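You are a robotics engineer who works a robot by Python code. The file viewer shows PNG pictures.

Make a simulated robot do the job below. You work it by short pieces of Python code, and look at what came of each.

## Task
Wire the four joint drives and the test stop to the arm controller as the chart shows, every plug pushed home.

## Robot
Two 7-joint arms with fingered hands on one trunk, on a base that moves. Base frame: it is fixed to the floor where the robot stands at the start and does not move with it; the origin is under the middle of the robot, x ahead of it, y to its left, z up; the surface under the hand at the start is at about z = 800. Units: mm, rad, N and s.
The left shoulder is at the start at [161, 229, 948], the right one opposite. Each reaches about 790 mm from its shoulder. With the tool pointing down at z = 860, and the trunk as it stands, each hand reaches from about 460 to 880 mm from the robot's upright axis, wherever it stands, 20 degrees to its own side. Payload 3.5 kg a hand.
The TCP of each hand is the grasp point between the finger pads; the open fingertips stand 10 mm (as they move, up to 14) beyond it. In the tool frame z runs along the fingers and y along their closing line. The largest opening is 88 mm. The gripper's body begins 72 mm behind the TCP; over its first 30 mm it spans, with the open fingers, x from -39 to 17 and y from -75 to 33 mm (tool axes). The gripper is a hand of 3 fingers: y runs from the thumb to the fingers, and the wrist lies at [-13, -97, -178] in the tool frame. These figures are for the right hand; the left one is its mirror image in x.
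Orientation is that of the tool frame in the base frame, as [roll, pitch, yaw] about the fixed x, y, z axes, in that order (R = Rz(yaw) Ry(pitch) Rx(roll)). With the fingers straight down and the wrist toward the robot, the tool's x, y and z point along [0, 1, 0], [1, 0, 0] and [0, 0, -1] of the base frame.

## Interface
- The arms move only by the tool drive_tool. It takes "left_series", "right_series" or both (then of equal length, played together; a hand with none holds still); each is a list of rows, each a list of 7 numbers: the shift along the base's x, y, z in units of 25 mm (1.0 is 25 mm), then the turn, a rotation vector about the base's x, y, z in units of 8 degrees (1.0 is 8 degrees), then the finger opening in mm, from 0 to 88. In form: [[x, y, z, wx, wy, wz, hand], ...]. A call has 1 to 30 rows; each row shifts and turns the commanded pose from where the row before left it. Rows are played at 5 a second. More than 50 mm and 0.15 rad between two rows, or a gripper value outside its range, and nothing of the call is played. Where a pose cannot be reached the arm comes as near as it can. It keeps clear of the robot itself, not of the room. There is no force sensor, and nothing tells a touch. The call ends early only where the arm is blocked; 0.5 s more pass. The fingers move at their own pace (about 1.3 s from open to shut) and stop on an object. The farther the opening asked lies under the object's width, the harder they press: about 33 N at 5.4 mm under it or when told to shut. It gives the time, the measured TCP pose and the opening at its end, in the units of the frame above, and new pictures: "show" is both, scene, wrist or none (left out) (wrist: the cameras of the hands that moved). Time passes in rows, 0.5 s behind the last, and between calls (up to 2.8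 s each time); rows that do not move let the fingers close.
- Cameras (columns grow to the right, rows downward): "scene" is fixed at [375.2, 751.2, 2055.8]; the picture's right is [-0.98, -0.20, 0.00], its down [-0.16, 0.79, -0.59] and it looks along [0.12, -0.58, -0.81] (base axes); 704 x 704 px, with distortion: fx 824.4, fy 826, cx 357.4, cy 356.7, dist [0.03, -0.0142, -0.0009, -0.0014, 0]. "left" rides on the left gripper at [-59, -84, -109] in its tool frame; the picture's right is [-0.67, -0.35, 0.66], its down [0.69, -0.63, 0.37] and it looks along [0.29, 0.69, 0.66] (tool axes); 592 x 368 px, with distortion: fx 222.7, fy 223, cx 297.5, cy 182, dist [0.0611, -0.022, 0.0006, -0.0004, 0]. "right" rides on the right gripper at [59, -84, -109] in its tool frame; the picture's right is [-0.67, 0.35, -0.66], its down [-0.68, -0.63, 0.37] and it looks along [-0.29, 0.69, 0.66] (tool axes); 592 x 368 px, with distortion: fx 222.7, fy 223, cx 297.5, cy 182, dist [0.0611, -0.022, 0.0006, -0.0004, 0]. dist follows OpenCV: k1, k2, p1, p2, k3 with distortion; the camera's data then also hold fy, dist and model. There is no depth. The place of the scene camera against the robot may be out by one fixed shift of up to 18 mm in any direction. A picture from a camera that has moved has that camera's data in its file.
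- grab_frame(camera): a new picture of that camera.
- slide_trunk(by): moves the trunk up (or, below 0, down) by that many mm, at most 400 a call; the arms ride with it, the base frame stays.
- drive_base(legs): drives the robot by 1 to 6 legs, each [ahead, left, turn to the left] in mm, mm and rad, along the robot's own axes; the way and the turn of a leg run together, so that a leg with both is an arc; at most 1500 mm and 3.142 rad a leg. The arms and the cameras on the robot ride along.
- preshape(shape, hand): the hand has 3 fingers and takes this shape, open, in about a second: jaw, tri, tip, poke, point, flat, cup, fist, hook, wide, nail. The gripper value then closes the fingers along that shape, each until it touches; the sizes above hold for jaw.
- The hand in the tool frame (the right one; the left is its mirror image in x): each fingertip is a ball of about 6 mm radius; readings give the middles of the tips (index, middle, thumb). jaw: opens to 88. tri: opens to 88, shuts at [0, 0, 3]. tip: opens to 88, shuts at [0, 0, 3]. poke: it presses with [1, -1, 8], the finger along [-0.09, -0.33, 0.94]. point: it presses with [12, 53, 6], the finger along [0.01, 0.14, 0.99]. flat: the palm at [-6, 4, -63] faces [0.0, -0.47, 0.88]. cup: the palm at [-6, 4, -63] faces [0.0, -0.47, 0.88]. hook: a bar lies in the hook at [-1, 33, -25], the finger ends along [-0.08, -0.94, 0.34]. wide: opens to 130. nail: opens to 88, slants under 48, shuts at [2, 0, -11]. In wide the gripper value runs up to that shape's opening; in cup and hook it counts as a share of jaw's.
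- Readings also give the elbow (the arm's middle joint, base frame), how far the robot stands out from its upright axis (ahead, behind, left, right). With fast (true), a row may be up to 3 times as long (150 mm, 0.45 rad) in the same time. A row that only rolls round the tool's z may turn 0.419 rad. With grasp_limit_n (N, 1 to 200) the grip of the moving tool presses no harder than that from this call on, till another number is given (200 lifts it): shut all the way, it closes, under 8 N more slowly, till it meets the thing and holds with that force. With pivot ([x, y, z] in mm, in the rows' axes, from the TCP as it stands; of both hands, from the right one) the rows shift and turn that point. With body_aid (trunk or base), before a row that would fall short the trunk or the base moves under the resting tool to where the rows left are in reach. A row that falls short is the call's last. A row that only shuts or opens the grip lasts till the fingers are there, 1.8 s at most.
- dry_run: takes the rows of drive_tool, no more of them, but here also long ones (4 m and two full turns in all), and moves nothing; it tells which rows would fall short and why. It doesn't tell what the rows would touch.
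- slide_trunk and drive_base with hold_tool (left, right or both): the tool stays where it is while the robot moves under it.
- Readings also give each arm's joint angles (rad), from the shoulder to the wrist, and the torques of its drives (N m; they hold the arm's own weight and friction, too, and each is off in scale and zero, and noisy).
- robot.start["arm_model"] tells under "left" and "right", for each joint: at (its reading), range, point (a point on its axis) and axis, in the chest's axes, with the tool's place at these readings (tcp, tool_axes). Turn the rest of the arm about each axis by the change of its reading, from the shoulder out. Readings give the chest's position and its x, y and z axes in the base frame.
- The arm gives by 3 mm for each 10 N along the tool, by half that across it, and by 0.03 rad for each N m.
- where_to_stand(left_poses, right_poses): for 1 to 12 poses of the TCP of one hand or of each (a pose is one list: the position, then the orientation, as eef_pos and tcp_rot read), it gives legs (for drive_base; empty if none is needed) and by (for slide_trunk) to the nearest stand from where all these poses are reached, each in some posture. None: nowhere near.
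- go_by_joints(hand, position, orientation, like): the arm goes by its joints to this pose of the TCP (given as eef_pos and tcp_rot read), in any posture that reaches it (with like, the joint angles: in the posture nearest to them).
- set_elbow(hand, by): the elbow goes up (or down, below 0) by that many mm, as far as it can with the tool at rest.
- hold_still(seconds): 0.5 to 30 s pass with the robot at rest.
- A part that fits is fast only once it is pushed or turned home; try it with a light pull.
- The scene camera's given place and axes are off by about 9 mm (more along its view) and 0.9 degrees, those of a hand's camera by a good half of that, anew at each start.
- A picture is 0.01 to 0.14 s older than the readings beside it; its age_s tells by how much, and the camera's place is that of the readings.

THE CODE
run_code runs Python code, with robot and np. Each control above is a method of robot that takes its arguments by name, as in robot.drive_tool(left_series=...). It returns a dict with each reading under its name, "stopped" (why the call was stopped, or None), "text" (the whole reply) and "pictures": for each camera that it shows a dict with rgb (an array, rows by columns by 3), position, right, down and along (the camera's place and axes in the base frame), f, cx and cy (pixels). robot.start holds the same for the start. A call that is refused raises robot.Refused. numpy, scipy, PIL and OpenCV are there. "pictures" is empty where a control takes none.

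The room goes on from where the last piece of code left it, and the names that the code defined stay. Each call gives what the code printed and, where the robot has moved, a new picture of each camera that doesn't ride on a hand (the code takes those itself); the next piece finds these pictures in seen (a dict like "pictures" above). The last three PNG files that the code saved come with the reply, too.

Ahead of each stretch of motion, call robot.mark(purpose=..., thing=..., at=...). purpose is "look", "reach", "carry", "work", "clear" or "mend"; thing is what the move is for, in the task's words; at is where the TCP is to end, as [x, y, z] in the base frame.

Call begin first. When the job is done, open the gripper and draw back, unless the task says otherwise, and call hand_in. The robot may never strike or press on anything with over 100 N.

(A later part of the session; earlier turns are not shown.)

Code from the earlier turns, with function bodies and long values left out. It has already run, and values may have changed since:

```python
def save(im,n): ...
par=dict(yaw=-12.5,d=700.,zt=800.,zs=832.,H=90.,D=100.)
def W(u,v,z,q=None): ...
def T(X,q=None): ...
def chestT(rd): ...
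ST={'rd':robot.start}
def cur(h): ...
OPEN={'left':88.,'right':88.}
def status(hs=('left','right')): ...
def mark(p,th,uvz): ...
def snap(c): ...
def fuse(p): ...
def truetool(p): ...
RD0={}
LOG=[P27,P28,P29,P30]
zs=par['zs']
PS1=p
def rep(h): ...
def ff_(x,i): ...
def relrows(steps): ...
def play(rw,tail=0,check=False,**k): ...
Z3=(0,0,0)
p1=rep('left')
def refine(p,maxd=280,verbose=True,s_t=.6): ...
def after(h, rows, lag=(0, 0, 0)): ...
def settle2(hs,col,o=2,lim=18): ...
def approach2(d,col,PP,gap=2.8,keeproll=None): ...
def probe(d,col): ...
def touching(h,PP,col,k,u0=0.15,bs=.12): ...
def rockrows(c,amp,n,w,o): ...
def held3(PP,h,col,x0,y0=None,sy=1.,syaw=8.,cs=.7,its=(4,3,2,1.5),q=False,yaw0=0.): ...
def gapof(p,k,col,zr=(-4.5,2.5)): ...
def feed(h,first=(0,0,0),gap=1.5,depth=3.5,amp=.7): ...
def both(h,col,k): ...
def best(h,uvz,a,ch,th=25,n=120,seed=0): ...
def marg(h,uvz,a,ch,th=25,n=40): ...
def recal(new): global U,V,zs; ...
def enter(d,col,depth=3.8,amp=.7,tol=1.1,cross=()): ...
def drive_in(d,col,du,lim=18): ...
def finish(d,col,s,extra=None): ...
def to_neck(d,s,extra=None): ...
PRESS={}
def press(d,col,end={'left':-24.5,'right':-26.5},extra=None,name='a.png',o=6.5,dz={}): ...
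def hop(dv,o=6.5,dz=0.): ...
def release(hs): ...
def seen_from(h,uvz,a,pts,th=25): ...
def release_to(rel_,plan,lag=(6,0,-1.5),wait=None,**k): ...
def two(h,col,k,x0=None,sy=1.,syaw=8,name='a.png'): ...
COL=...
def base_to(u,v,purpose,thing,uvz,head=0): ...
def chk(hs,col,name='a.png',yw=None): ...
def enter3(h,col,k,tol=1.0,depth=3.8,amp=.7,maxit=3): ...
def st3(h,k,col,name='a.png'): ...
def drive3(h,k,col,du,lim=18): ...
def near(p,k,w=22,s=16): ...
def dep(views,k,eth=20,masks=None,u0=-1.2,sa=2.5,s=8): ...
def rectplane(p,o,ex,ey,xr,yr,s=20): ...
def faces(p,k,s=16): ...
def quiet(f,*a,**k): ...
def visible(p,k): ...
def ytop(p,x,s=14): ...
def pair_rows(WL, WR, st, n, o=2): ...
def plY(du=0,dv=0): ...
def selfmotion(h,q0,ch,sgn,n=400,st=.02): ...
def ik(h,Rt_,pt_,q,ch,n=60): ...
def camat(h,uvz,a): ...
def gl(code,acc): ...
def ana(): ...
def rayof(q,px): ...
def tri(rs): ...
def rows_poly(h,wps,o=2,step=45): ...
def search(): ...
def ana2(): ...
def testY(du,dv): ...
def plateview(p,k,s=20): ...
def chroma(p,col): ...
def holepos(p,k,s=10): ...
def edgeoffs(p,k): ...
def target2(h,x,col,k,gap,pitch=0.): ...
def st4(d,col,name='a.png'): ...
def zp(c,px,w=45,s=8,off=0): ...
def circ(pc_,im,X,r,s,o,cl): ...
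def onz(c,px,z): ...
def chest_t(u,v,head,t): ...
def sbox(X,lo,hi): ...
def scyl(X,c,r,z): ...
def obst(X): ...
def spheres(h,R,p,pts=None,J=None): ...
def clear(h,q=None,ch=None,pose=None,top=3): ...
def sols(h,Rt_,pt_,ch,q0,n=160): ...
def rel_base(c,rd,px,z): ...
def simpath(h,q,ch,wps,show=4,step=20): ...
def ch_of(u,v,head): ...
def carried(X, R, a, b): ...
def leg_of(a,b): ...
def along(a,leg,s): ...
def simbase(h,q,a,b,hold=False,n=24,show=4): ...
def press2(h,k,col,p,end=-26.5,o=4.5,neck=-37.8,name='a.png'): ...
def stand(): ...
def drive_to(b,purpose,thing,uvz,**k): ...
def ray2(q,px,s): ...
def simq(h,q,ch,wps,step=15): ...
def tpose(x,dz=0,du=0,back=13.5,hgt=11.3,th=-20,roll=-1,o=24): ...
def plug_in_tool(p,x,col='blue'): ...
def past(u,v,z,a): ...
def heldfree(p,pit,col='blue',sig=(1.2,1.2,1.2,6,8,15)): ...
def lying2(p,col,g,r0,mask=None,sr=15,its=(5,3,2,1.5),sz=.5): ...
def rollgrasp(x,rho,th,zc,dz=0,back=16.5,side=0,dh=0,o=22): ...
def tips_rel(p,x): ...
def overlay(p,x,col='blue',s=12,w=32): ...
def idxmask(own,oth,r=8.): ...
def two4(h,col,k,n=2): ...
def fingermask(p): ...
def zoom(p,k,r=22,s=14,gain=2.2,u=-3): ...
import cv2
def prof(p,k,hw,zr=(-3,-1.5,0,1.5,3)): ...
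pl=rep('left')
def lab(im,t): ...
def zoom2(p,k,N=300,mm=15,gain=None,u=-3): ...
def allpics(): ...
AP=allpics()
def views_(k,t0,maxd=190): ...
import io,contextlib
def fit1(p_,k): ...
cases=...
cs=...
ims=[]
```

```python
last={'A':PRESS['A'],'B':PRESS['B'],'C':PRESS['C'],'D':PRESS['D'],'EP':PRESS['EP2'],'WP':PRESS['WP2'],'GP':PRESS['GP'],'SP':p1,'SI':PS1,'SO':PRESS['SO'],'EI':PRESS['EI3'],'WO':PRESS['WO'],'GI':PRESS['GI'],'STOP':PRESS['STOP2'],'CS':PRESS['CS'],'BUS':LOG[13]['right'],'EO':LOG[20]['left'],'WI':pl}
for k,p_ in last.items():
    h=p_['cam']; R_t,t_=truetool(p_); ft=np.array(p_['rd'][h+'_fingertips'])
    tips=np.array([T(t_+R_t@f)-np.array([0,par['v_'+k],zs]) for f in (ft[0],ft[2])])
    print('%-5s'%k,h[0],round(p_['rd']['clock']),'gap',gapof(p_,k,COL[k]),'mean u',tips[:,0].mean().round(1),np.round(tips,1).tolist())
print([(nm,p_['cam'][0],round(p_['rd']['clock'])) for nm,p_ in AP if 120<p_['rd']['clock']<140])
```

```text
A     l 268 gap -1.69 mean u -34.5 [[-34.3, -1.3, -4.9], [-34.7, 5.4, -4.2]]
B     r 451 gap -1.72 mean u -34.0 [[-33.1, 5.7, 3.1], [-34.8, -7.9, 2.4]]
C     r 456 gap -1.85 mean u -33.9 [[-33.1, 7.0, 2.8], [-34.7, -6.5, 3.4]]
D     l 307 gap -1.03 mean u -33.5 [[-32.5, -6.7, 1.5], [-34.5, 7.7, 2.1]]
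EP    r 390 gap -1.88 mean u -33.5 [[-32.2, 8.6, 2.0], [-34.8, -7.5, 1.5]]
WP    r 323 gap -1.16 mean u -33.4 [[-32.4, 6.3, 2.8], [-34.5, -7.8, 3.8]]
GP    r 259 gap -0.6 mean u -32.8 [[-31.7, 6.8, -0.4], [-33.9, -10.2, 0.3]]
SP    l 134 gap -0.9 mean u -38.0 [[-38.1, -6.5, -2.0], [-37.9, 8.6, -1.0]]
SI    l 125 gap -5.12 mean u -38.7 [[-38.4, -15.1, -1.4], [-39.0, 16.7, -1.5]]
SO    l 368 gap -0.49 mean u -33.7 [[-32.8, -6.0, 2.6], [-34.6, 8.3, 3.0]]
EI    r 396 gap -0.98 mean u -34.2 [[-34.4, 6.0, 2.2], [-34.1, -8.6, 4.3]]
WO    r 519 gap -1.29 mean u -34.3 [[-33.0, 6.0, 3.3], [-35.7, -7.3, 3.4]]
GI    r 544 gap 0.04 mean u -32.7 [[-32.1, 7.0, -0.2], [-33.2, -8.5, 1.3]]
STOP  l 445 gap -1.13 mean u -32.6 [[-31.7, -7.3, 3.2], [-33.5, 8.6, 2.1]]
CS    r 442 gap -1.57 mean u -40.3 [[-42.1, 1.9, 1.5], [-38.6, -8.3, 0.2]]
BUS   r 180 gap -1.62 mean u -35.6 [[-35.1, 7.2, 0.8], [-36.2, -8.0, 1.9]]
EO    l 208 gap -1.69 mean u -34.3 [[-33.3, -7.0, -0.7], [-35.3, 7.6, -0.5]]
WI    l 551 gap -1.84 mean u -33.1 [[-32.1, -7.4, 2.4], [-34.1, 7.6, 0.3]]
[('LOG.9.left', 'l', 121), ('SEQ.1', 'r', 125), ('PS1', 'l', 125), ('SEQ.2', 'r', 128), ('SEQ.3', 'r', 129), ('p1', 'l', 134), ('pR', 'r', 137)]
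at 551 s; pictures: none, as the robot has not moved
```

```python
st=[((-9,-1.2,1.2),Z3,4.5,1),((-3.5,0,0),Z3,19,1),((-4,0,0),Z3,19,1),((-3,0,10),Z3,19,1),((-3,5,14),Z3,19,1),((-1,22,6),Z3,19,1),((0,30,0),Z3,19,1),((0,28,-1),Z3,19,1),((1,11,-5),Z3,19,1),((2,3.0,-11),Z3,19,1),((1.2,0,-7),Z3,19,1),((.8,0,-4),Z3,19,1)]
rw=relrows(st); print(robot.dry_run(left_series=rw.tolist())['text'][:200])
mark('clear','plug in WRIST IN',(-44,-249,862))
mark('reach','plug in CONTROLLER BUS',(-39.5,par['v_BUS'],zs+3.5))
play({'left':rw}); status(['left'])
pb0=fuse(snap('left')); refine(pb0); print(T(truetool(pb0)[1]).round(1), 'gap',gapof(pb0,'BUS','blue'))
p=fuse(snap('right')); refine(p)
for k in ('WI','WO'): print(k,fit1(p,k)[0])
for k in ('BUS','D','C'): print(k,fit1(pb0,k)[0])
save(np.hstack([pb0['rgb'],zoom2(pb0,'BUS',N=368,mm=12)]),'a.png')
```

```text
every row is in reach
left fingertips at the last pose, as now bent (base frame): [[586.0, -307.0, 838.0], [577.0, -297.0, 883.0], [587.0, -292.0, 836.0]]
left T [ -39.4 -157.1  840.4] open 19.5 elbow [-279.  171.  992.] q [ 1.46  0.5  -1.    1.28  1.55 -1.06 -0.41]
left refined [ 0.5   0.   -0.07] [ 0.   -0.01  0.02] n 65 / 75 ['BUS', 'C', 'D', 'WP'] res 0.09 [53, 54, 54, 53, 53]
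[ -39.5 -156.3  839.9] gap -6.91
right refined [ 0.08  0.36 -0.13] [0.01 0.   0.  ] n 60 / 63 ['GI', 'GP', 'WO'] res 0.08 [52, 52, 52, 52, 52]
WI face u -1.47 +-0.51 vz [-0.01 -0.01] rpy [ 1.5  0.5 -0.2] bias [0.06] res 0.22 [28]
WO face u -0.95 +-0.51 vz [-0.1  -0.18] rpy [1.5 0.  0.1] bias [0.1] res 0.22 [33]
BUS face u -1.56 +-0.54 vz [ 0.05 -0.07] rpy [-0.1 -0.5 -0.5] bias [0.01] res 0.06 [10]
D face u -1.14 +-0.40 vz [0.2 0.1] rpy [ 4.1 -0.7 -0.4] bias [0.11] res 0.13 [91]
C face u -2.66 +-0.53 vz [0.4  0.14] rpy [ 1.2 -1.4  0. ] bias [0.09] res 0.31 [58]
at 554 s; pictures: scene, a.png
```

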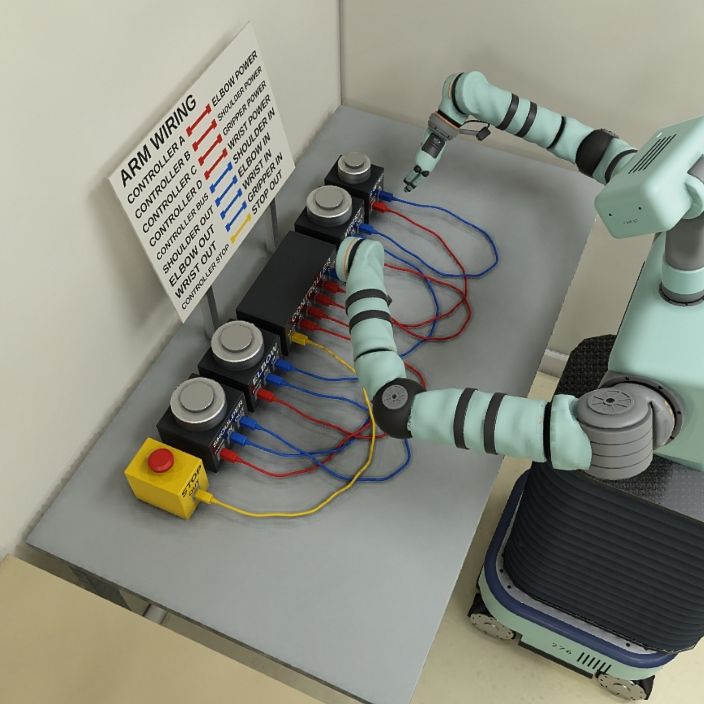

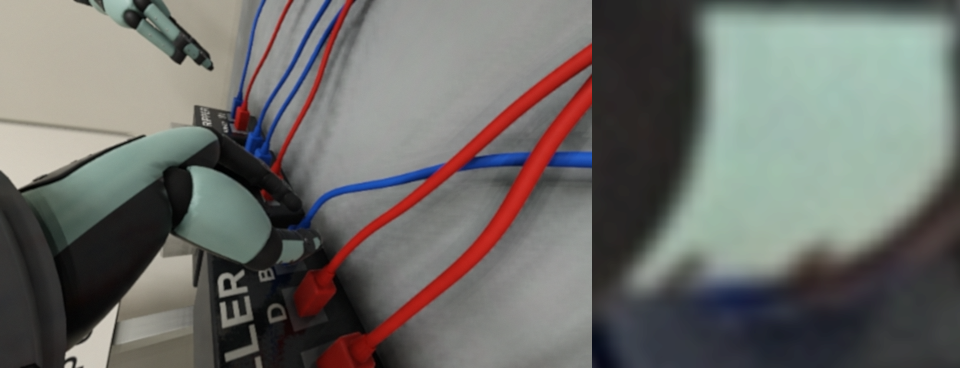

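```python
mark('work','plug in CONTROLLER BUS',(-30,par['v_BUS'],zs+3.5))
h='left'; t=T(truetool(pb0)[1]); e=np.array([1.0,par['v_BUS']-t[1],zs+3.3-t[2]]); e=np.sign(e)*np.clip(abs(e)-.3,0,None); RD0[h]=ST['rd']; print(e.round(1))
c=np.array([-22.0-t[0]-e[0],1.2,-1.2]); CMD=t+e+c
play({h:np.r_[relrows([(e,Z3,4.5,1),(Z3,Z3,4.5,2)]),rockrows(c,.9,14,Z3,4.5)]})
pb=rep(h); PRESS['BUS']=pb
def tipsT(p_,k):
    h=p_['cam']; R_t,t_=truetool(p_); ft=np.array(p_['rd'][h+'_fingertips'])
    return np.array([T(t_+R_t@f)-np.array([0,par['v_'+k],zs]) for f in (ft[0],ft[2])])
print('gap',gapof(pb,'BUS','blue'),tipsT(pb,'BUS').round(1).tolist(),CMD.round(1))
for k in ('D','C'): print(k,fit1(pb,k)[0])
save(np.hstack([lab(zoom2(pb,'BUS',N=400,mm=12),'BUS'),lab(zoom2(pl,'WI',N=400,mm=12),'WI home'),lab(zoom2(PRESS['WI'],'WI',N=400,mm=12),'WI short')]),'a.png')
```

```text
[ 0.7  1.1 -1. ]
   F [27.5  1.3 -4.2] tcp [ -31.9 -157.3  842.3] [-2.3, 3.9, 3.3] [-2.7, -9.9, 2.2] 2.4
gap -0.79 [[-32.6, -6.3, 3.1], [-33.4, 7.5, 3.9]] [ -22.  -154.   837.7]
D face u -1.11 +-0.36 vz [0.2  0.07] rpy [ 4.7 -0.6 -0.3] bias [0.1] res 0.14 [96]
C face u -2.65 +-0.43 vz [0.46 0.36] rpy [ 1.5 -1.3 -0. ] bias [0.18] res 0.19 [73]
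at 558 s; pictures: scene, a.png
```

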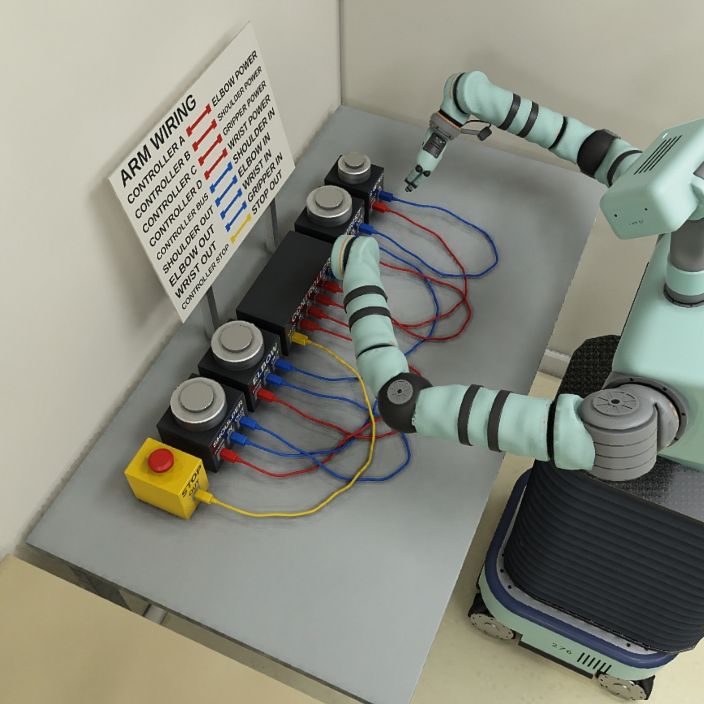

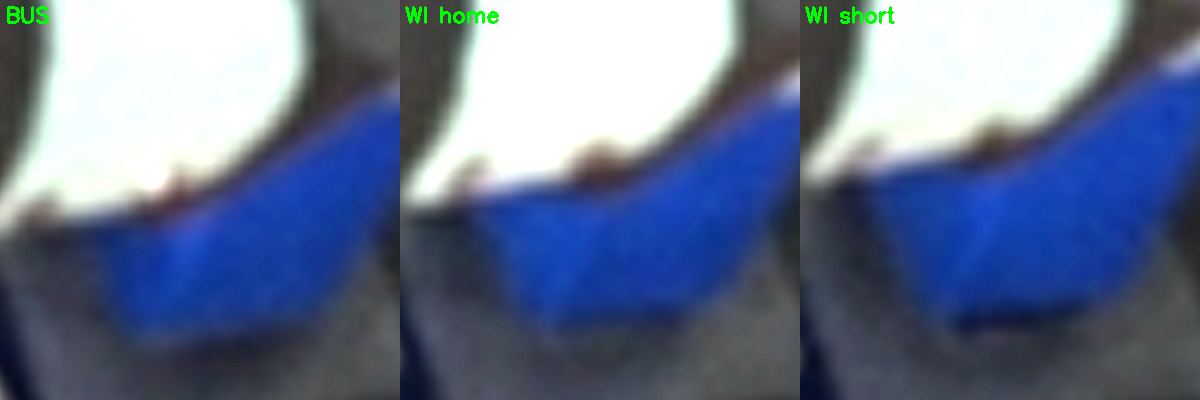

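```python
stL=[((-9,-1.0,1.5),Z3,4.5,1),((-3.5,0,0),Z3,19,1),((-4,0,0),Z3,19,1),((-3,0,10),Z3,19,1),((-2,4,12),Z3,19,1),((0,16,4),Z3,19,1),((0,12,0),Z3,19,1)]
stR=[((-8,0,10),Z3,24,1),((-16,-2,16),Z3,34,1),((-24,-4,18),Z3,48,1),((-28,-4,18),Z3,64,1),((-26,-3,14),Z3,80,1),((-20,-2,8),Z3,88,1),((-10,0,3),Z3,88,1)]
L_,R__=relrows(stL),relrows(stR)
print(robot.dry_run(left_series=L_.tolist(),right_series=R__.tolist())['text'][:300])
R_t,p_t=cur('right'); tgt=T(p_t)+np.sum([s[0] for s in stR],0); print(tgt)
try:
    print(simq('right',np.array(ST['rd']['right_joint angles']),chestT(ST['rd']),[(W(*tgt),R_t,88)]))
except Exception as e: print('simq',e)
```

```text
every row is in reach
left fingertips at the last pose, as now bent (base frame): [[590.0, -273.0, 862.0], [582.0, -264.0, 906.0], [593.0, -259.0, 862.0]]
right fingertips at the last pose, as now bent (base frame): [[379.0, -501.0, 967.0], [362.0, -519.0, 1009.0], [370.0, -537.0, 969.0]]
[-199.   -418.18  971.9 ]
q min [ 0.66  1.01 -0.26  1.45  2.12 -1.65 -0.88] max [ 0.96  1.36  0.02  1.9   2.38 -1.61 -0.68] end [ 0.66  1.36  0.02  1.9   2.38 -1.61 -0.68] el z 964.0 [-502. -618. 1014.] (62.4, 'rwall', 'elbow')
[ 0.66  1.36  0.02  1.9   2.38 -1.61 -0.68]
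at 558 s; pictures: scene
```

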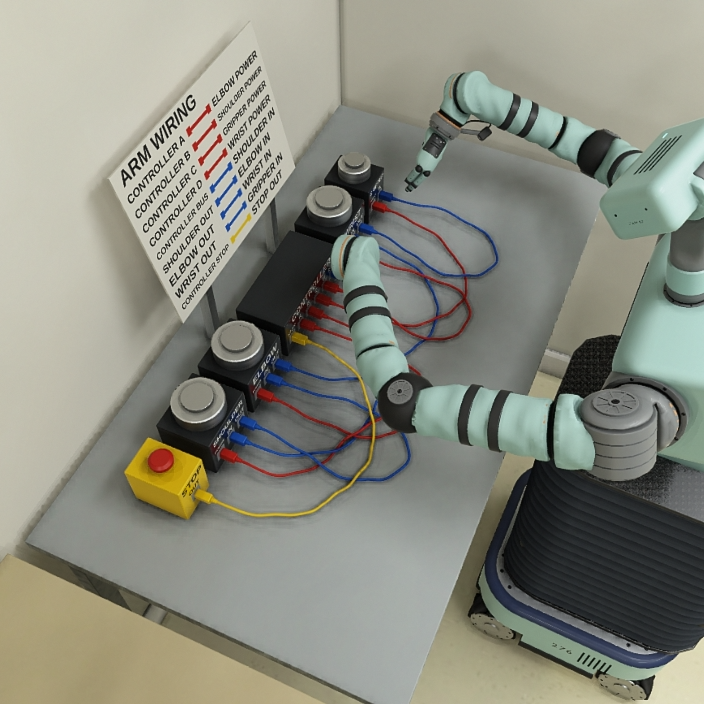

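```python
stR=[((-8,0,10),Z3,24,1),((-16,4,16),Z3,34,1),((-24,10,18),Z3,48,1),((-28,12,18),Z3,64,1),((-26,12,14),Z3,80,1),((-20,8,8),Z3,88,1),((-10,4,3),Z3,88,1)]
R__=relrows(stR); tgt=T(p_t)+np.sum([s[0] for s in stR],0)
simq('right',np.array(ST['rd']['right_joint angles']),chestT(ST['rd']),[(W(*tgt),R_t,88)])
tx=robot.dry_run(left_series=L_.tolist(),right_series=R__.tolist())['text']; print(tx[:60]); assert 'every row' in tx
mark('clear','plug in CONTROLLER BUS',(-43.5,-123,865))
play({'left':L_,'right':R__}); status()
pc1=fuse(snap('left')); refine(pc1); print(T(truetool(pc1)[1]).round(1))
ims=[]
for k in ('D','C','B','A'):
    try: s,im=fit1(pc1,k); print(k,s,gapof(pc1,k,'red')); ims.append(im)
    except Exception as e: print(k,e)
save(pc1['rgb'],'b.png'); save(np.hstack([cv2.resize(i,(450,450)) for i in ims]),'a.png')
```

```text
q min [ 0.82  1.01 -0.26  1.46  2.11 -1.64 -0.87] max [ 0.96  1.28 -0.13  2.02  2.23 -1.56 -0.49] end [ 0.82  1.28 -0.13  2.02  2.23 -1.56 -0.49] el z 963.0 [-469. -604. 1008.] (74.9, 'gbox', 'ttip')
every row is in reach
left fingertips at the last pose, as n
left T [ -43.  -123.3  866.3] open 16.0 elbow [-281.  205. 1002.] q [ 1.45  0.62 -0.96  1.4   1.61 -1.12 -0.39]
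right T [-196.3 -351.6  971.4] open 82.4 elbow [-468. -604. 1010.] q [ 0.8   1.29 -0.11  2.05  2.23 -1.55 -0.47]
left refined [ 0.29 -0.63  0.29] [-0.06 -0.02 -0.01] n 87 / 87 ['B', 'BUS', 'C', 'D', 'WI', 'WP'] res 0.09 [74, 74, 74, 74, 74]
[ -44.5 -123.1  866.4]
D face u -0.98 +-0.36 vz [ 0.16 -0.07] rpy [ 3.8 -0.3 -0.5] bias [0.08] res 0.14 [47] -0.91
C face u -1.93 +-0.38 vz [ 0.31 -0.06] rpy [ 2.4 -1.4 -0.5] bias [0.07] res 0.14 [83] -0.81
B face u -2.70 +-0.44 vz [0.33 0.27] rpy [ 0.6 -0.9 -0.1] bias [0.18] res 0.19 [77] nan
A OpenCV(4.12.0) /io/opencv/modules/imgproc/src/resize.cpp:4208: error: (-215:Assertion failed) !ssize.empty() in function 'resize'
at 559 s; pictures: scene, b.png, a.png
```

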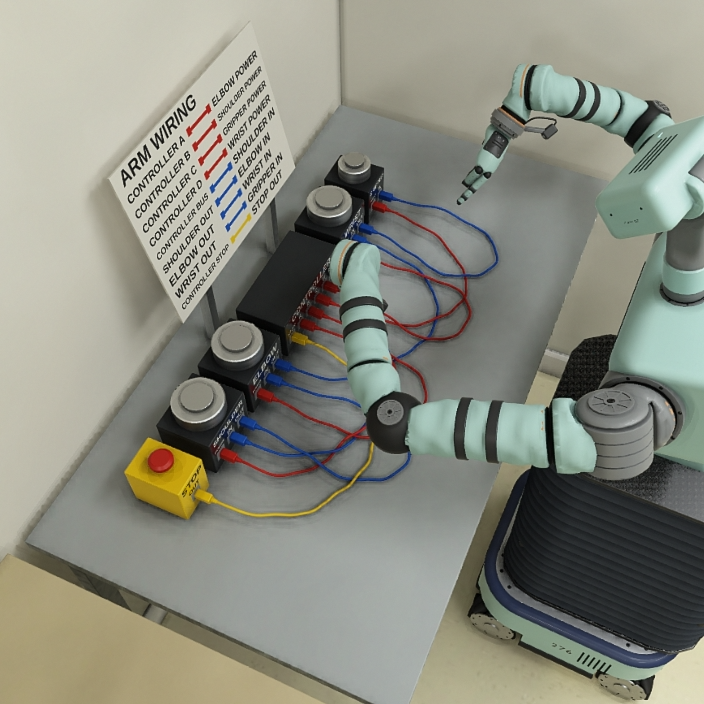

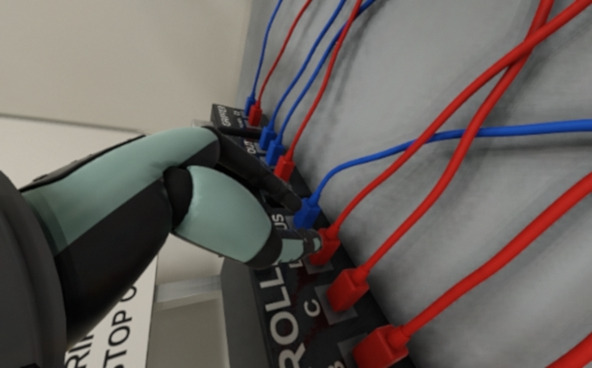

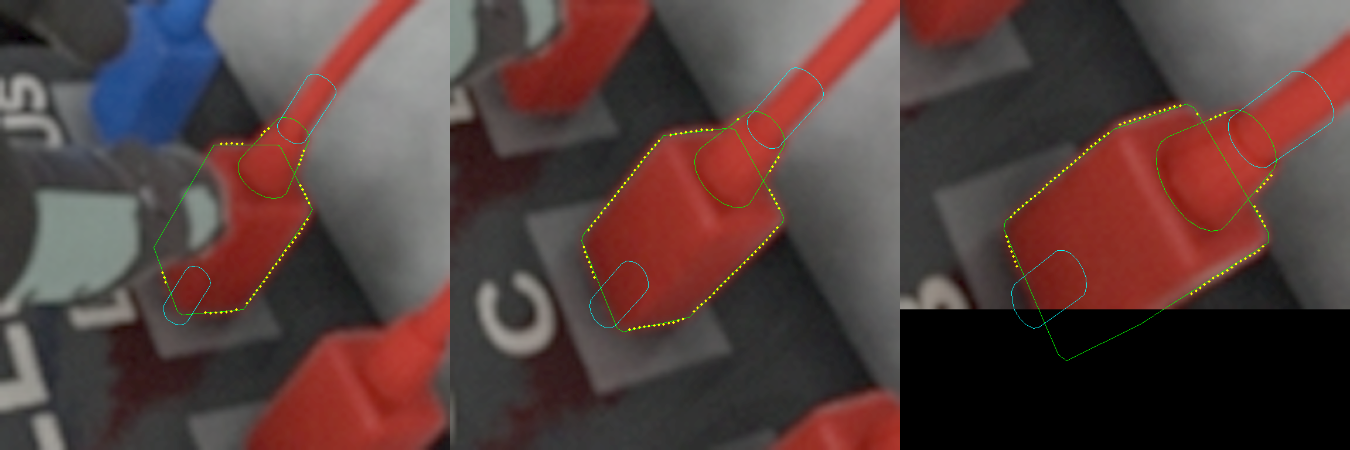

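```python
st=[((0,16,0),Z3,19,1),((0,36,0),Z3,19,1),((0,36,0),Z3,19,1),((0,16,0),Z3,19,1)]
rw=relrows(st); tx=robot.dry_run(left_series=rw.tolist())['text']; assert 'every row' in tx,tx
mark('reach','plug in ELBOW OUT',(-44,-19,866))
play({'left':rw}); status(['left'])
pc2=fuse(snap('left')); refine(pc2); print(T(truetool(pc2)[1]).round(1))
ims=[]
for k in ('CS','A','B'):
    try: s,im=fit1(pc2,k); print(k,s,gapof(pc2,k,COL[k])); ims.append(im)
    except Exception as e: print(k,e)
save(pc2['rgb'],'b.png'); save(np.hstack([cv2.resize(i,(450,450)) for i in ims]+[zoom2(pc2,'CS',N=450)]),'a.png')
```

```text
left T [-40.7 -18.4 867. ] open 16.0 elbow [-309.  281. 1000.] q [ 1.32  0.85 -0.87  1.52  1.77 -1.15 -0.56]
left refined [ 0.41 -0.76 -0.09] [-0.05 -0.    0.  ] n 81 / 89 ['A', 'B', 'BUS', 'CS'] res 0.12 [62, 62, 62, 62, 62]
[-41.3 -17.9 866.4]
CS face u -0.87 +-0.36 vz [-0.02  0.12] rpy [6.8 1.3 0.2] bias [0.08] res 0.15 [83] -1.03
A face u -1.33 +-0.35 vz [-0.05  0.19] rpy [-0.4  1.2  1.2] bias [0.09] res 0.14 [50] -1.9
B face u -1.67 +-0.31 vz [ 0.22 -0.25] rpy [ 1.8 -1.9 -1.1] bias [0.06] res 0.15 [45] -1.55
at 561 s; pictures: scene, b.png, a.png
```

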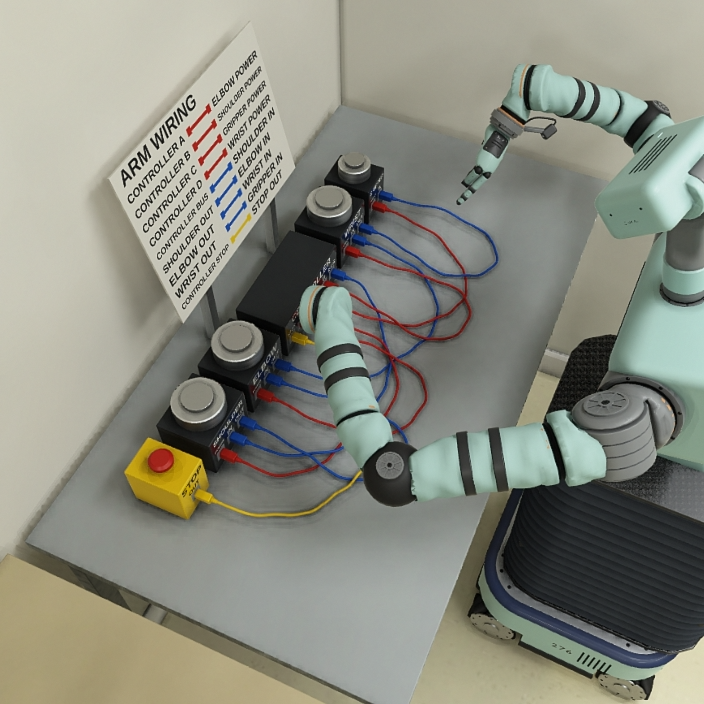

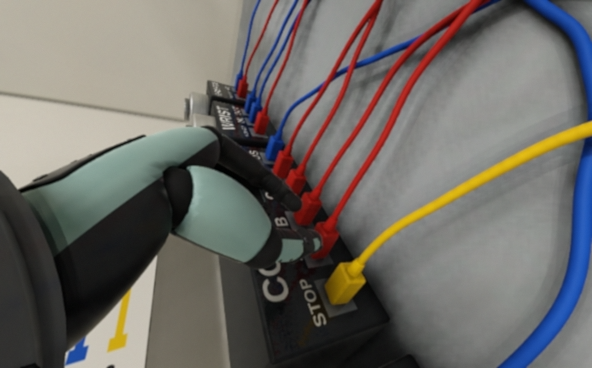

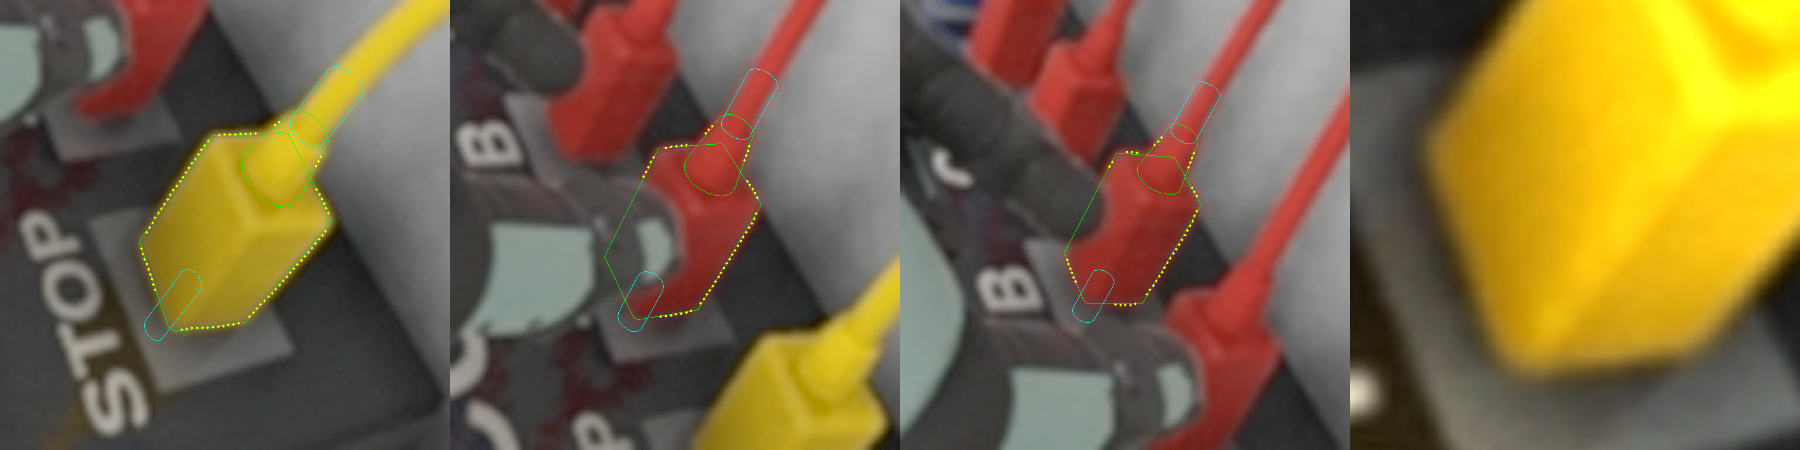

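```python
t=T(truetool(pc2)[1]); tg=np.array([-39.8,par['v_EO']+0.3,zs+3.3]); d=tg-t
st=[((-1,18,0),Z3,19,1),((-2,36,0),Z3,19,1),((0,30,-1),Z3,19,1),((1,12,-5),Z3,19,1)]
rest=d-np.sum([s[0] for s in st],0); print(rest)
st+=[((rest[0]*.4,rest[1],rest[2]*.5),Z3,19,1),((rest[0]*.4,0,rest[2]*.33),Z3,19,1),((rest[0]*.2,0,rest[2]*.17),Z3,19,1)]
rw=relrows(st); tx=robot.dry_run(left_series=rw.tolist())['text']; assert 'every row' in tx,tx
mark('reach','plug in ELBOW OUT',tuple(tg))
play({'left':rw}); status(['left'])
pe0=fuse(snap('left')); refine(pe0); print(T(truetool(pe0)[1]).round(1))
for k in ('EI',): print(k,fit1(pe0,k)[0],gapof(pe0,k,'blue'))
save(pe0['rgb'],'a.png')
```

```text
[  3.48   3.74 -21.82]
left T [-42.3  80.4 838.5] open 16.0 elbow [-348.  332.  992.] q [ 1.16  1.02 -0.78  1.51  1.94 -1.13 -0.83]
left refined [0.59 0.1  0.44] [-0.04 -0.03  0.06] n 69 / 71 ['CS', 'EI', 'EO', 'EP'] res 0.11 [56, 53, 56, 53, 53]
[-42.2  81.5 838.9]
EI face u -2.71 +-0.49 vz [0.07 0.35] rpy [0.8 0.8 0.6] bias [0.21] res 0.23 [66] -1.78
at 562 s; pictures: scene, a.png
```

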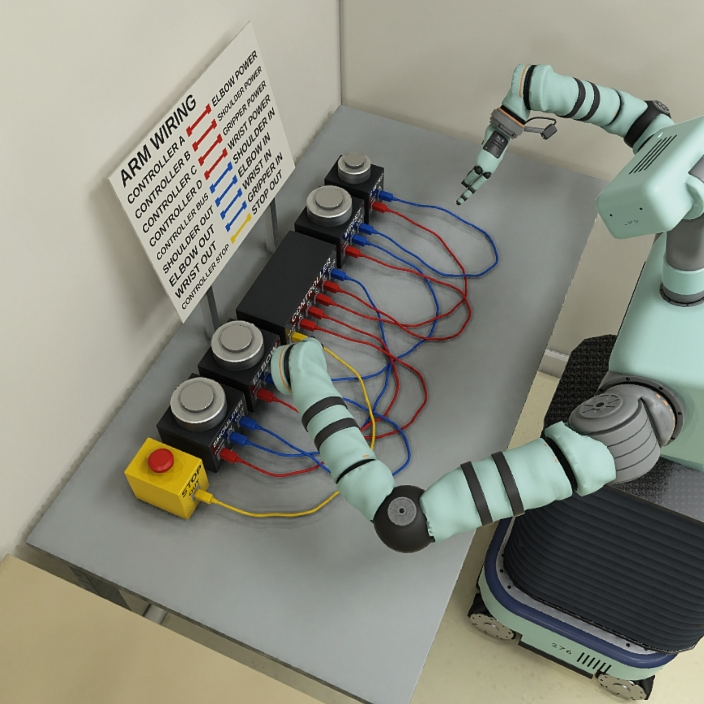

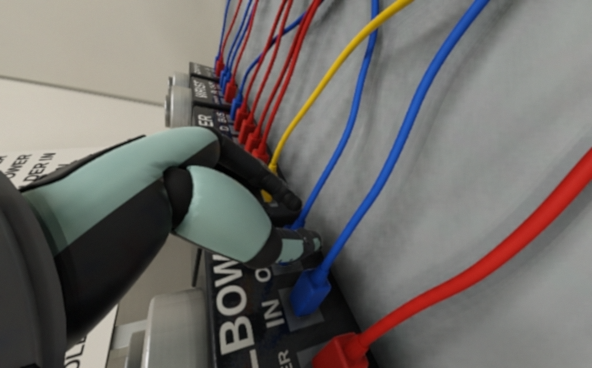

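```python
s,im=fit1(pe0,'EI'); s2,im2=fit1(LOG[51]['left'],'SI'); print(s); print(s2)
top=np.hstack([cv2.resize(im,(600,600)),cv2.resize(im2,(600,600))])
bot=np.hstack([lab(zoom2(pe0,'EI',N=600,mm=20,u=-8),'EI now'),lab(zoom2(LOG[51]['left'],'SI',N=600,mm=20,u=-8),'SI 357')])
save(np.vstack([top,bot]),'a.png')
print([(nm,p_['cam'][0],round(p_['rd']['clock']),round(d)) for nm,p_,d in views_('EI',378,330)])
```

```text
face u -2.71 +-0.49 vz [0.07 0.35] rpy [0.8 0.8 0.6] bias [0.21] res 0.23 [66]
face u -1.43 +-0.51 vz [0.24 0.13] rpy [ 0.7  0.5 -0.3] bias [0.2] res 0.19 [61]
[('LOG.60.right', 'r', 380, 159), ('PRESS.EI2', 'r', 382, 159), ('PV2.left', 'l', 385, 306), ('PV2.right', 'r', 385, 165), ('LOG.61.right', 'r', 388, 148), ('PRESS.EP2', 'r', 390, 146), ('PRESS.EI3', 'r', 396, 161), ('PRESS.EI3l', 'l', 396, 283), ('LOG.62.right', 'r', 431, 223), ('LOG.63.right', 'r', 432, 223), ('LOG.64.right', 'r', 434, 220), ('LOG.65.right', 'r', 436, 217), ('LOG.67.right', 'r', 442, 226), ('LOG.68.right', 'r', 451, 280), ('LOG.69.right', 'r', 456, 309)]
at 562 s; pictures: a.png
```

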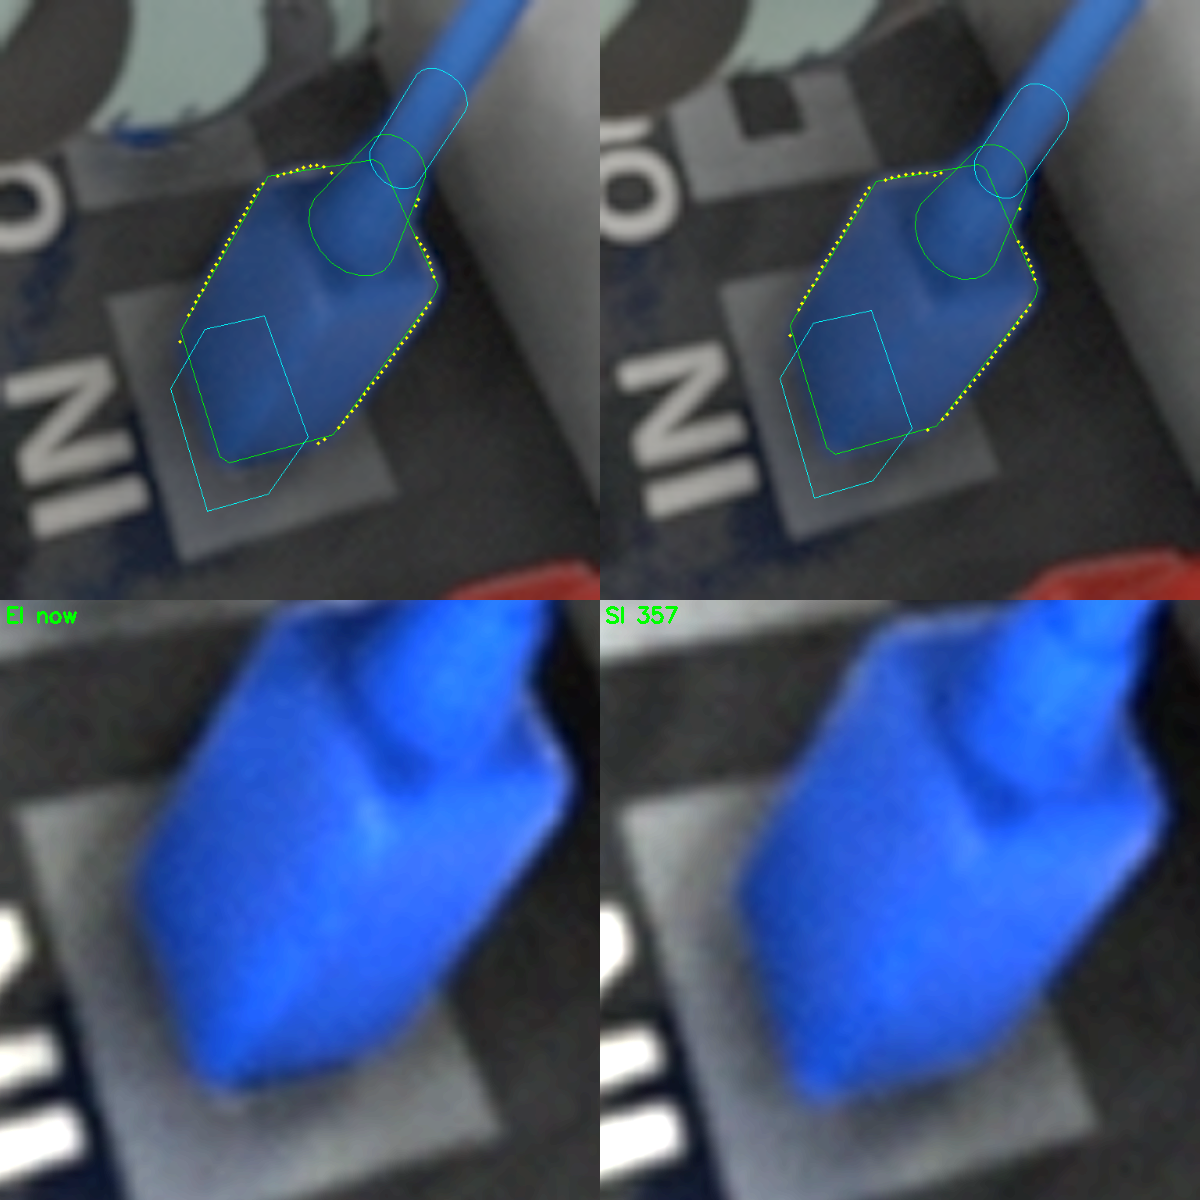

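```python
print('BUS after release',fit1(pc1,'BUS')[0],gapof(pc1,'BUS','blue'),'| before',fit1(LOG[38]['left'],'BUS')[0],gapof(LOG[38]['left'],'BUS','blue'))
def pressL(k,p0,end=-22.0,neck=-38.5,n=14):
    h='left'; t=T(truetool(p0)[1]); e=np.array([max(neck-t[0],0),par['v_'+k]-t[1],zs+3.0-t[2]]); assert np.abs(e).max()<5.5,e
    e=np.sign(e)*np.clip(abs(e)-.3,0,None); RD0[h]=ST['rd']
    c=np.array([end-t[0]-e[0],1.2,-1.2]); ST['CMD']=t+e+c
    mark('work','plug in '+NAME[k],(-31,par['v_'+k],zs+3.5))
    play({h:np.r_[relrows([(e,Z3,OPEN[h] if e[0]>2 else 4.5,1),(Z3,Z3,4.5,2)]),rockrows(c,.9,n,Z3,4.5)]})
    p_=rep(h); print('gap',gapof(p_,k,COL[k]),tipsT(p_,k).round(1).tolist(),ST['CMD'].round(1)); return p_
NAME={'EO':'ELBOW OUT','EI':'ELBOW IN','EP':'ELBOW POWER','SO':'SHOULDER OUT','SI':'SHOULDER IN','SP':'SHOULDER POWER','STOP':'STOP OUT'}
pe=pressL('EO',pe0); PRESS['EO']=pe
print('EI',fit1(pe,'EI')[0],gapof(pe,'EI','blue'))
save(np.hstack([lab(zoom2(pe,'EO',N=400,mm=12),'EO'),lab(zoom2(LOG[20]['left'],'EO',N=400,mm=12),'EO 208'),lab(zoom2(pb,'BUS',N=400,mm=12),'BUS home'),lab(zoom2(pc1,'BUS',N=400,mm=12),'BUS released')]),'a.png')
```

```text
BUS after release face u -0.98 +-0.43 vz [ 0.23 -0.24] rpy [ 1.7 -0.1 -0.5] bias [0.12] res 0.22 [37] -3.42 | before face u -0.31 +-0.68 vz [ 0.11 -0.2 ] rpy [-0.  -0.1 -0.2] bias [0.] res 0.11 [15] -1.2
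   F [15.5  1.8  0.6] tcp [-27.8  81.1 838.5] [-0.1, 9.1, 3.6] [-7.4, -8.7, 1.8] 6.2
gap -0.85 [[-26.4, -9.5, -0.1], [-33.8, 8.3, -1.5]] [-22.   82.7 837.4]
EI face u -2.35 +-0.40 vz [0.11 0.33] rpy [0.8 0.8 0.7] bias [0.2] res 0.14 [77] -1.78
at 566 s; pictures: scene, a.png
```

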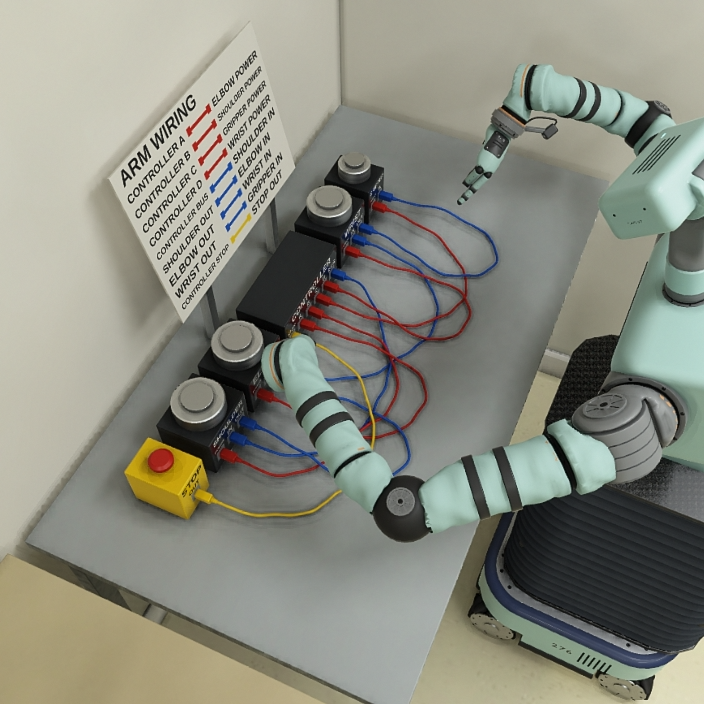

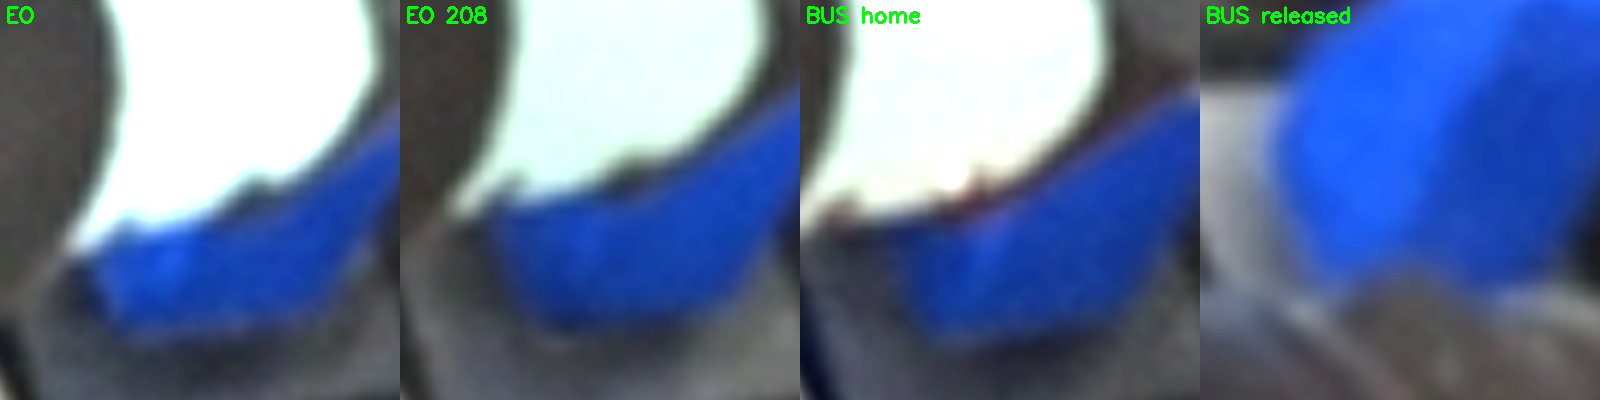

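```python
st=[((-3.5,-.5,0),Z3,22,1),((-6.5,0,1),Z3,22,1),((-8,0,4),Z3,22,1),((-3,0,12),Z3,22,1),((0,7,9),Z3,22,1),((0,19.5,0),Z3,22,1),((1,7.2,-8),Z3,19,1),((2,0,-11),Z3,19,1),((1.3,0,-5.5),Z3,19,1)]
rw=relrows(st); tx=robot.dry_run(left_series=rw.tolist())['text']; assert 'every row' in tx,tx
mark('reach','plug in ELBOW IN',(-39,par['v_EI'],zs+3.3))
play({'left':rw}); status(['left'])
pi0=fuse(snap('left')); refine(pi0); print(T(truetool(pi0)[1]).round(1))
for k in ('EP','EO'): print(k,fit1(pi0,k)[0],gapof(pi0,k,COL[k]))
save(np.hstack([pi0['rgb'],lab(zoom2(pi0,'EP',N=368),'EP'),lab(zoom2(pi0,'EO',N=368),'EO')]),'a.png')
```

```text
left T [-39.5 114.5 837.6] open 18.3 elbow [-360.  347.  991.] q [ 1.11  1.06 -0.73  1.47  2.01 -1.16 -0.92]
left refined [0.28 0.34 0.45] [-0.01 -0.03  0.04] n 56 / 66 ['EI', 'EP'] res 0.08 [48, 48, 48, 48, 48]
[-39.7 115.7 837.8]
EP face u -1.94 +-0.40 vz [0.25 0.1 ] rpy [ 2.8 -2.3 -0.7] bias [0.13] res 0.16 [89] -1.1
EO face u -1.22 +-4.00 vz [ 0.07 -0.06] rpy [-1.9 -0.2 -0.3] bias [0.08] res 0.58 [17] -0.72
at 570 s; pictures: scene, a.png
```

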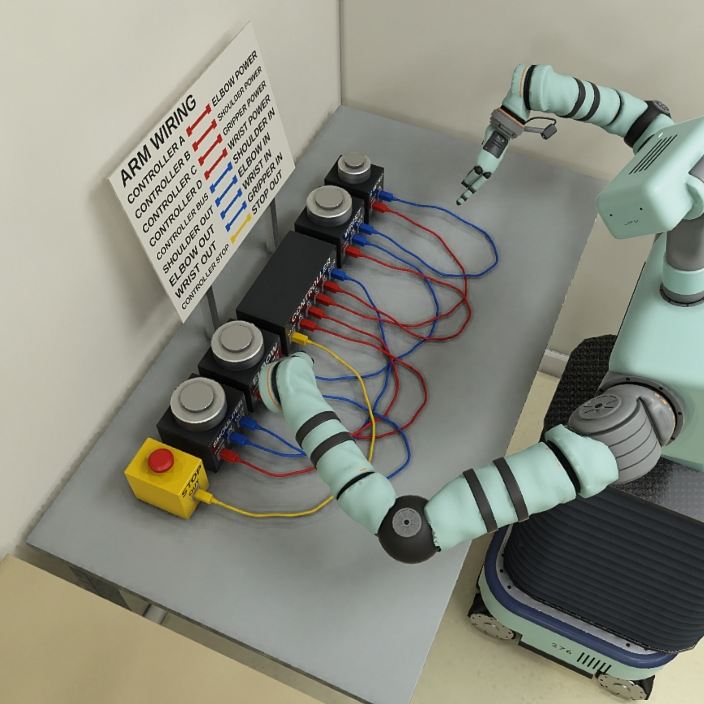

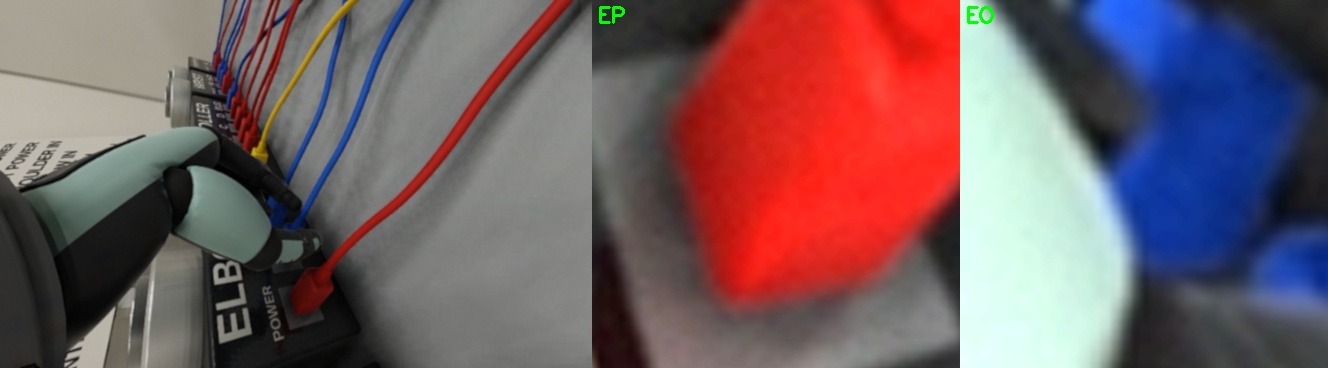

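```python
pi1=pressL('EI',pi0,end=-22.5,neck=-39.0); PRESS['EI4']=pi1
print('EP',fit1(pi1,'EP')[0],gapof(pi1,'EP','red'))
save(np.hstack([lab(zoom2(pi1,'EI',N=400,mm=12),'EI'),lab(zoom2(pe,'EO',N=400,mm=12),'EO home'),lab(zoom2(pl,'WI',N=400,mm=12),'WI'),lab(zoom2(PRESS['WI'],'WI',N=400,mm=12),'WI short')]),'a.png')
```

```text
F [29.7  2.8 -1.3] tcp [-30.2 115.  839.1] [-3.3, 6.0, 3.3] [-4.4, -9.7, 3.8] 3.8
gap -0.58 [[-31.9, -6.6, -0.5], [-32.6, 9.2, -1.4]] [-22.5 116.9 836.8]
EP face u -1.77 +-0.36 vz [ 0.26 -0.  ] rpy [ 2.9 -2.3 -0.3] bias [0.09] res 0.16 [100] -1.43
at 574 s; pictures: scene, a.png
```

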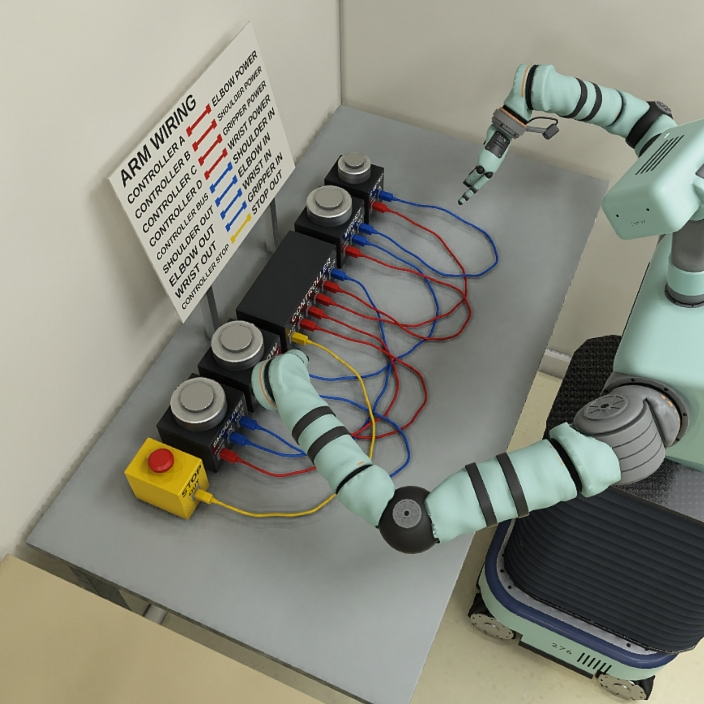

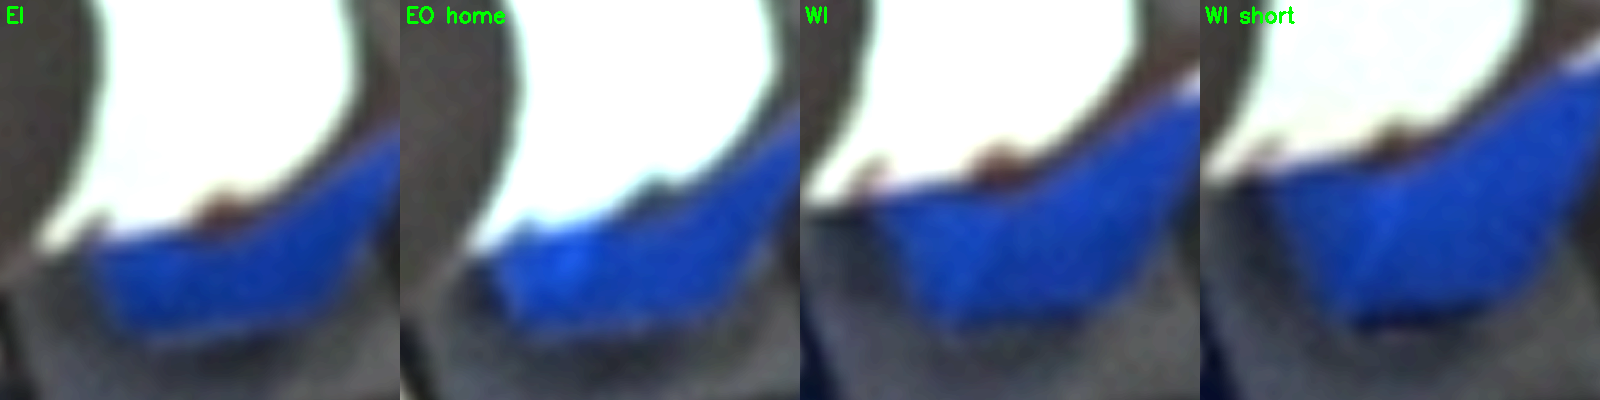

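```python
st=[((-7,-1,1),Z3,4.5,1),((-3,0,0),Z3,22,1),((-6,0,2),Z3,22,1),((-4,0,11),Z3,22,1),((-1,-8,10),Z3,22,1),((0,-26,2),Z3,22,1)]
rw=relrows(st); tx=robot.dry_run(left_series=rw.tolist())['text']; assert 'every row' in tx,tx
mark('clear','plug in ELBOW IN',(-43.5,82,863))
play({'left':rw}); status(['left'])
pi2=fuse(snap('left')); refine(pi2); print(T(truetool(pi2)[1]).round(1))
for k in ('EI','EO','EP'): print(k,fit1(pi2,k)[0],gapof(pi2,k,COL[k]))
save(np.hstack([lab(zoom2(pi2,'EI',N=450,mm=20,u=-8),'EI after'),lab(zoom2(pe0,'EI',N=450,mm=20,u=-8),'EI before'),lab(zoom2(LOG[51]['left'],'SI',N=450,mm=20,u=-8),'SI'),lab(zoom2(pi2,'EO',N=450,mm=20,u=-8),'EO after')]),'a.png')
```

```text
left T [-42.7  83.4 864.8] open 20.1 elbow [-345.  337. 1007.] q [ 1.2   1.06 -0.79  1.53  1.97 -1.16 -0.8 ]
left refined [-0.05 -1.25 -1.08] [-0.05  0.1  -0.02] n 103 / 114 ['B', 'CS', 'EI', 'EO', 'EP'] res 0.13 [75, 75, 75, 75, 75]
[-43.2  83.2 862.9]
EI face u -1.45 +-0.46 vz [ 0.31 -0.08] rpy [ 1.9  1.1 -0. ] bias [0.12] res 0.15 [64] -0.15
EO face u -1.04 +-0.42 vz [ 0.27 -0.19] rpy [ 0.7  1.  -0. ] bias [0.12] res 0.38 [42] -0.99
EP face u -2.36 +-0.42 vz [0.39 0.25] rpy [ 3.  -1.2 -0.1] bias [0.18] res 0.14 [86] -4.11
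at 576 s; pictures: scene, a.png
```

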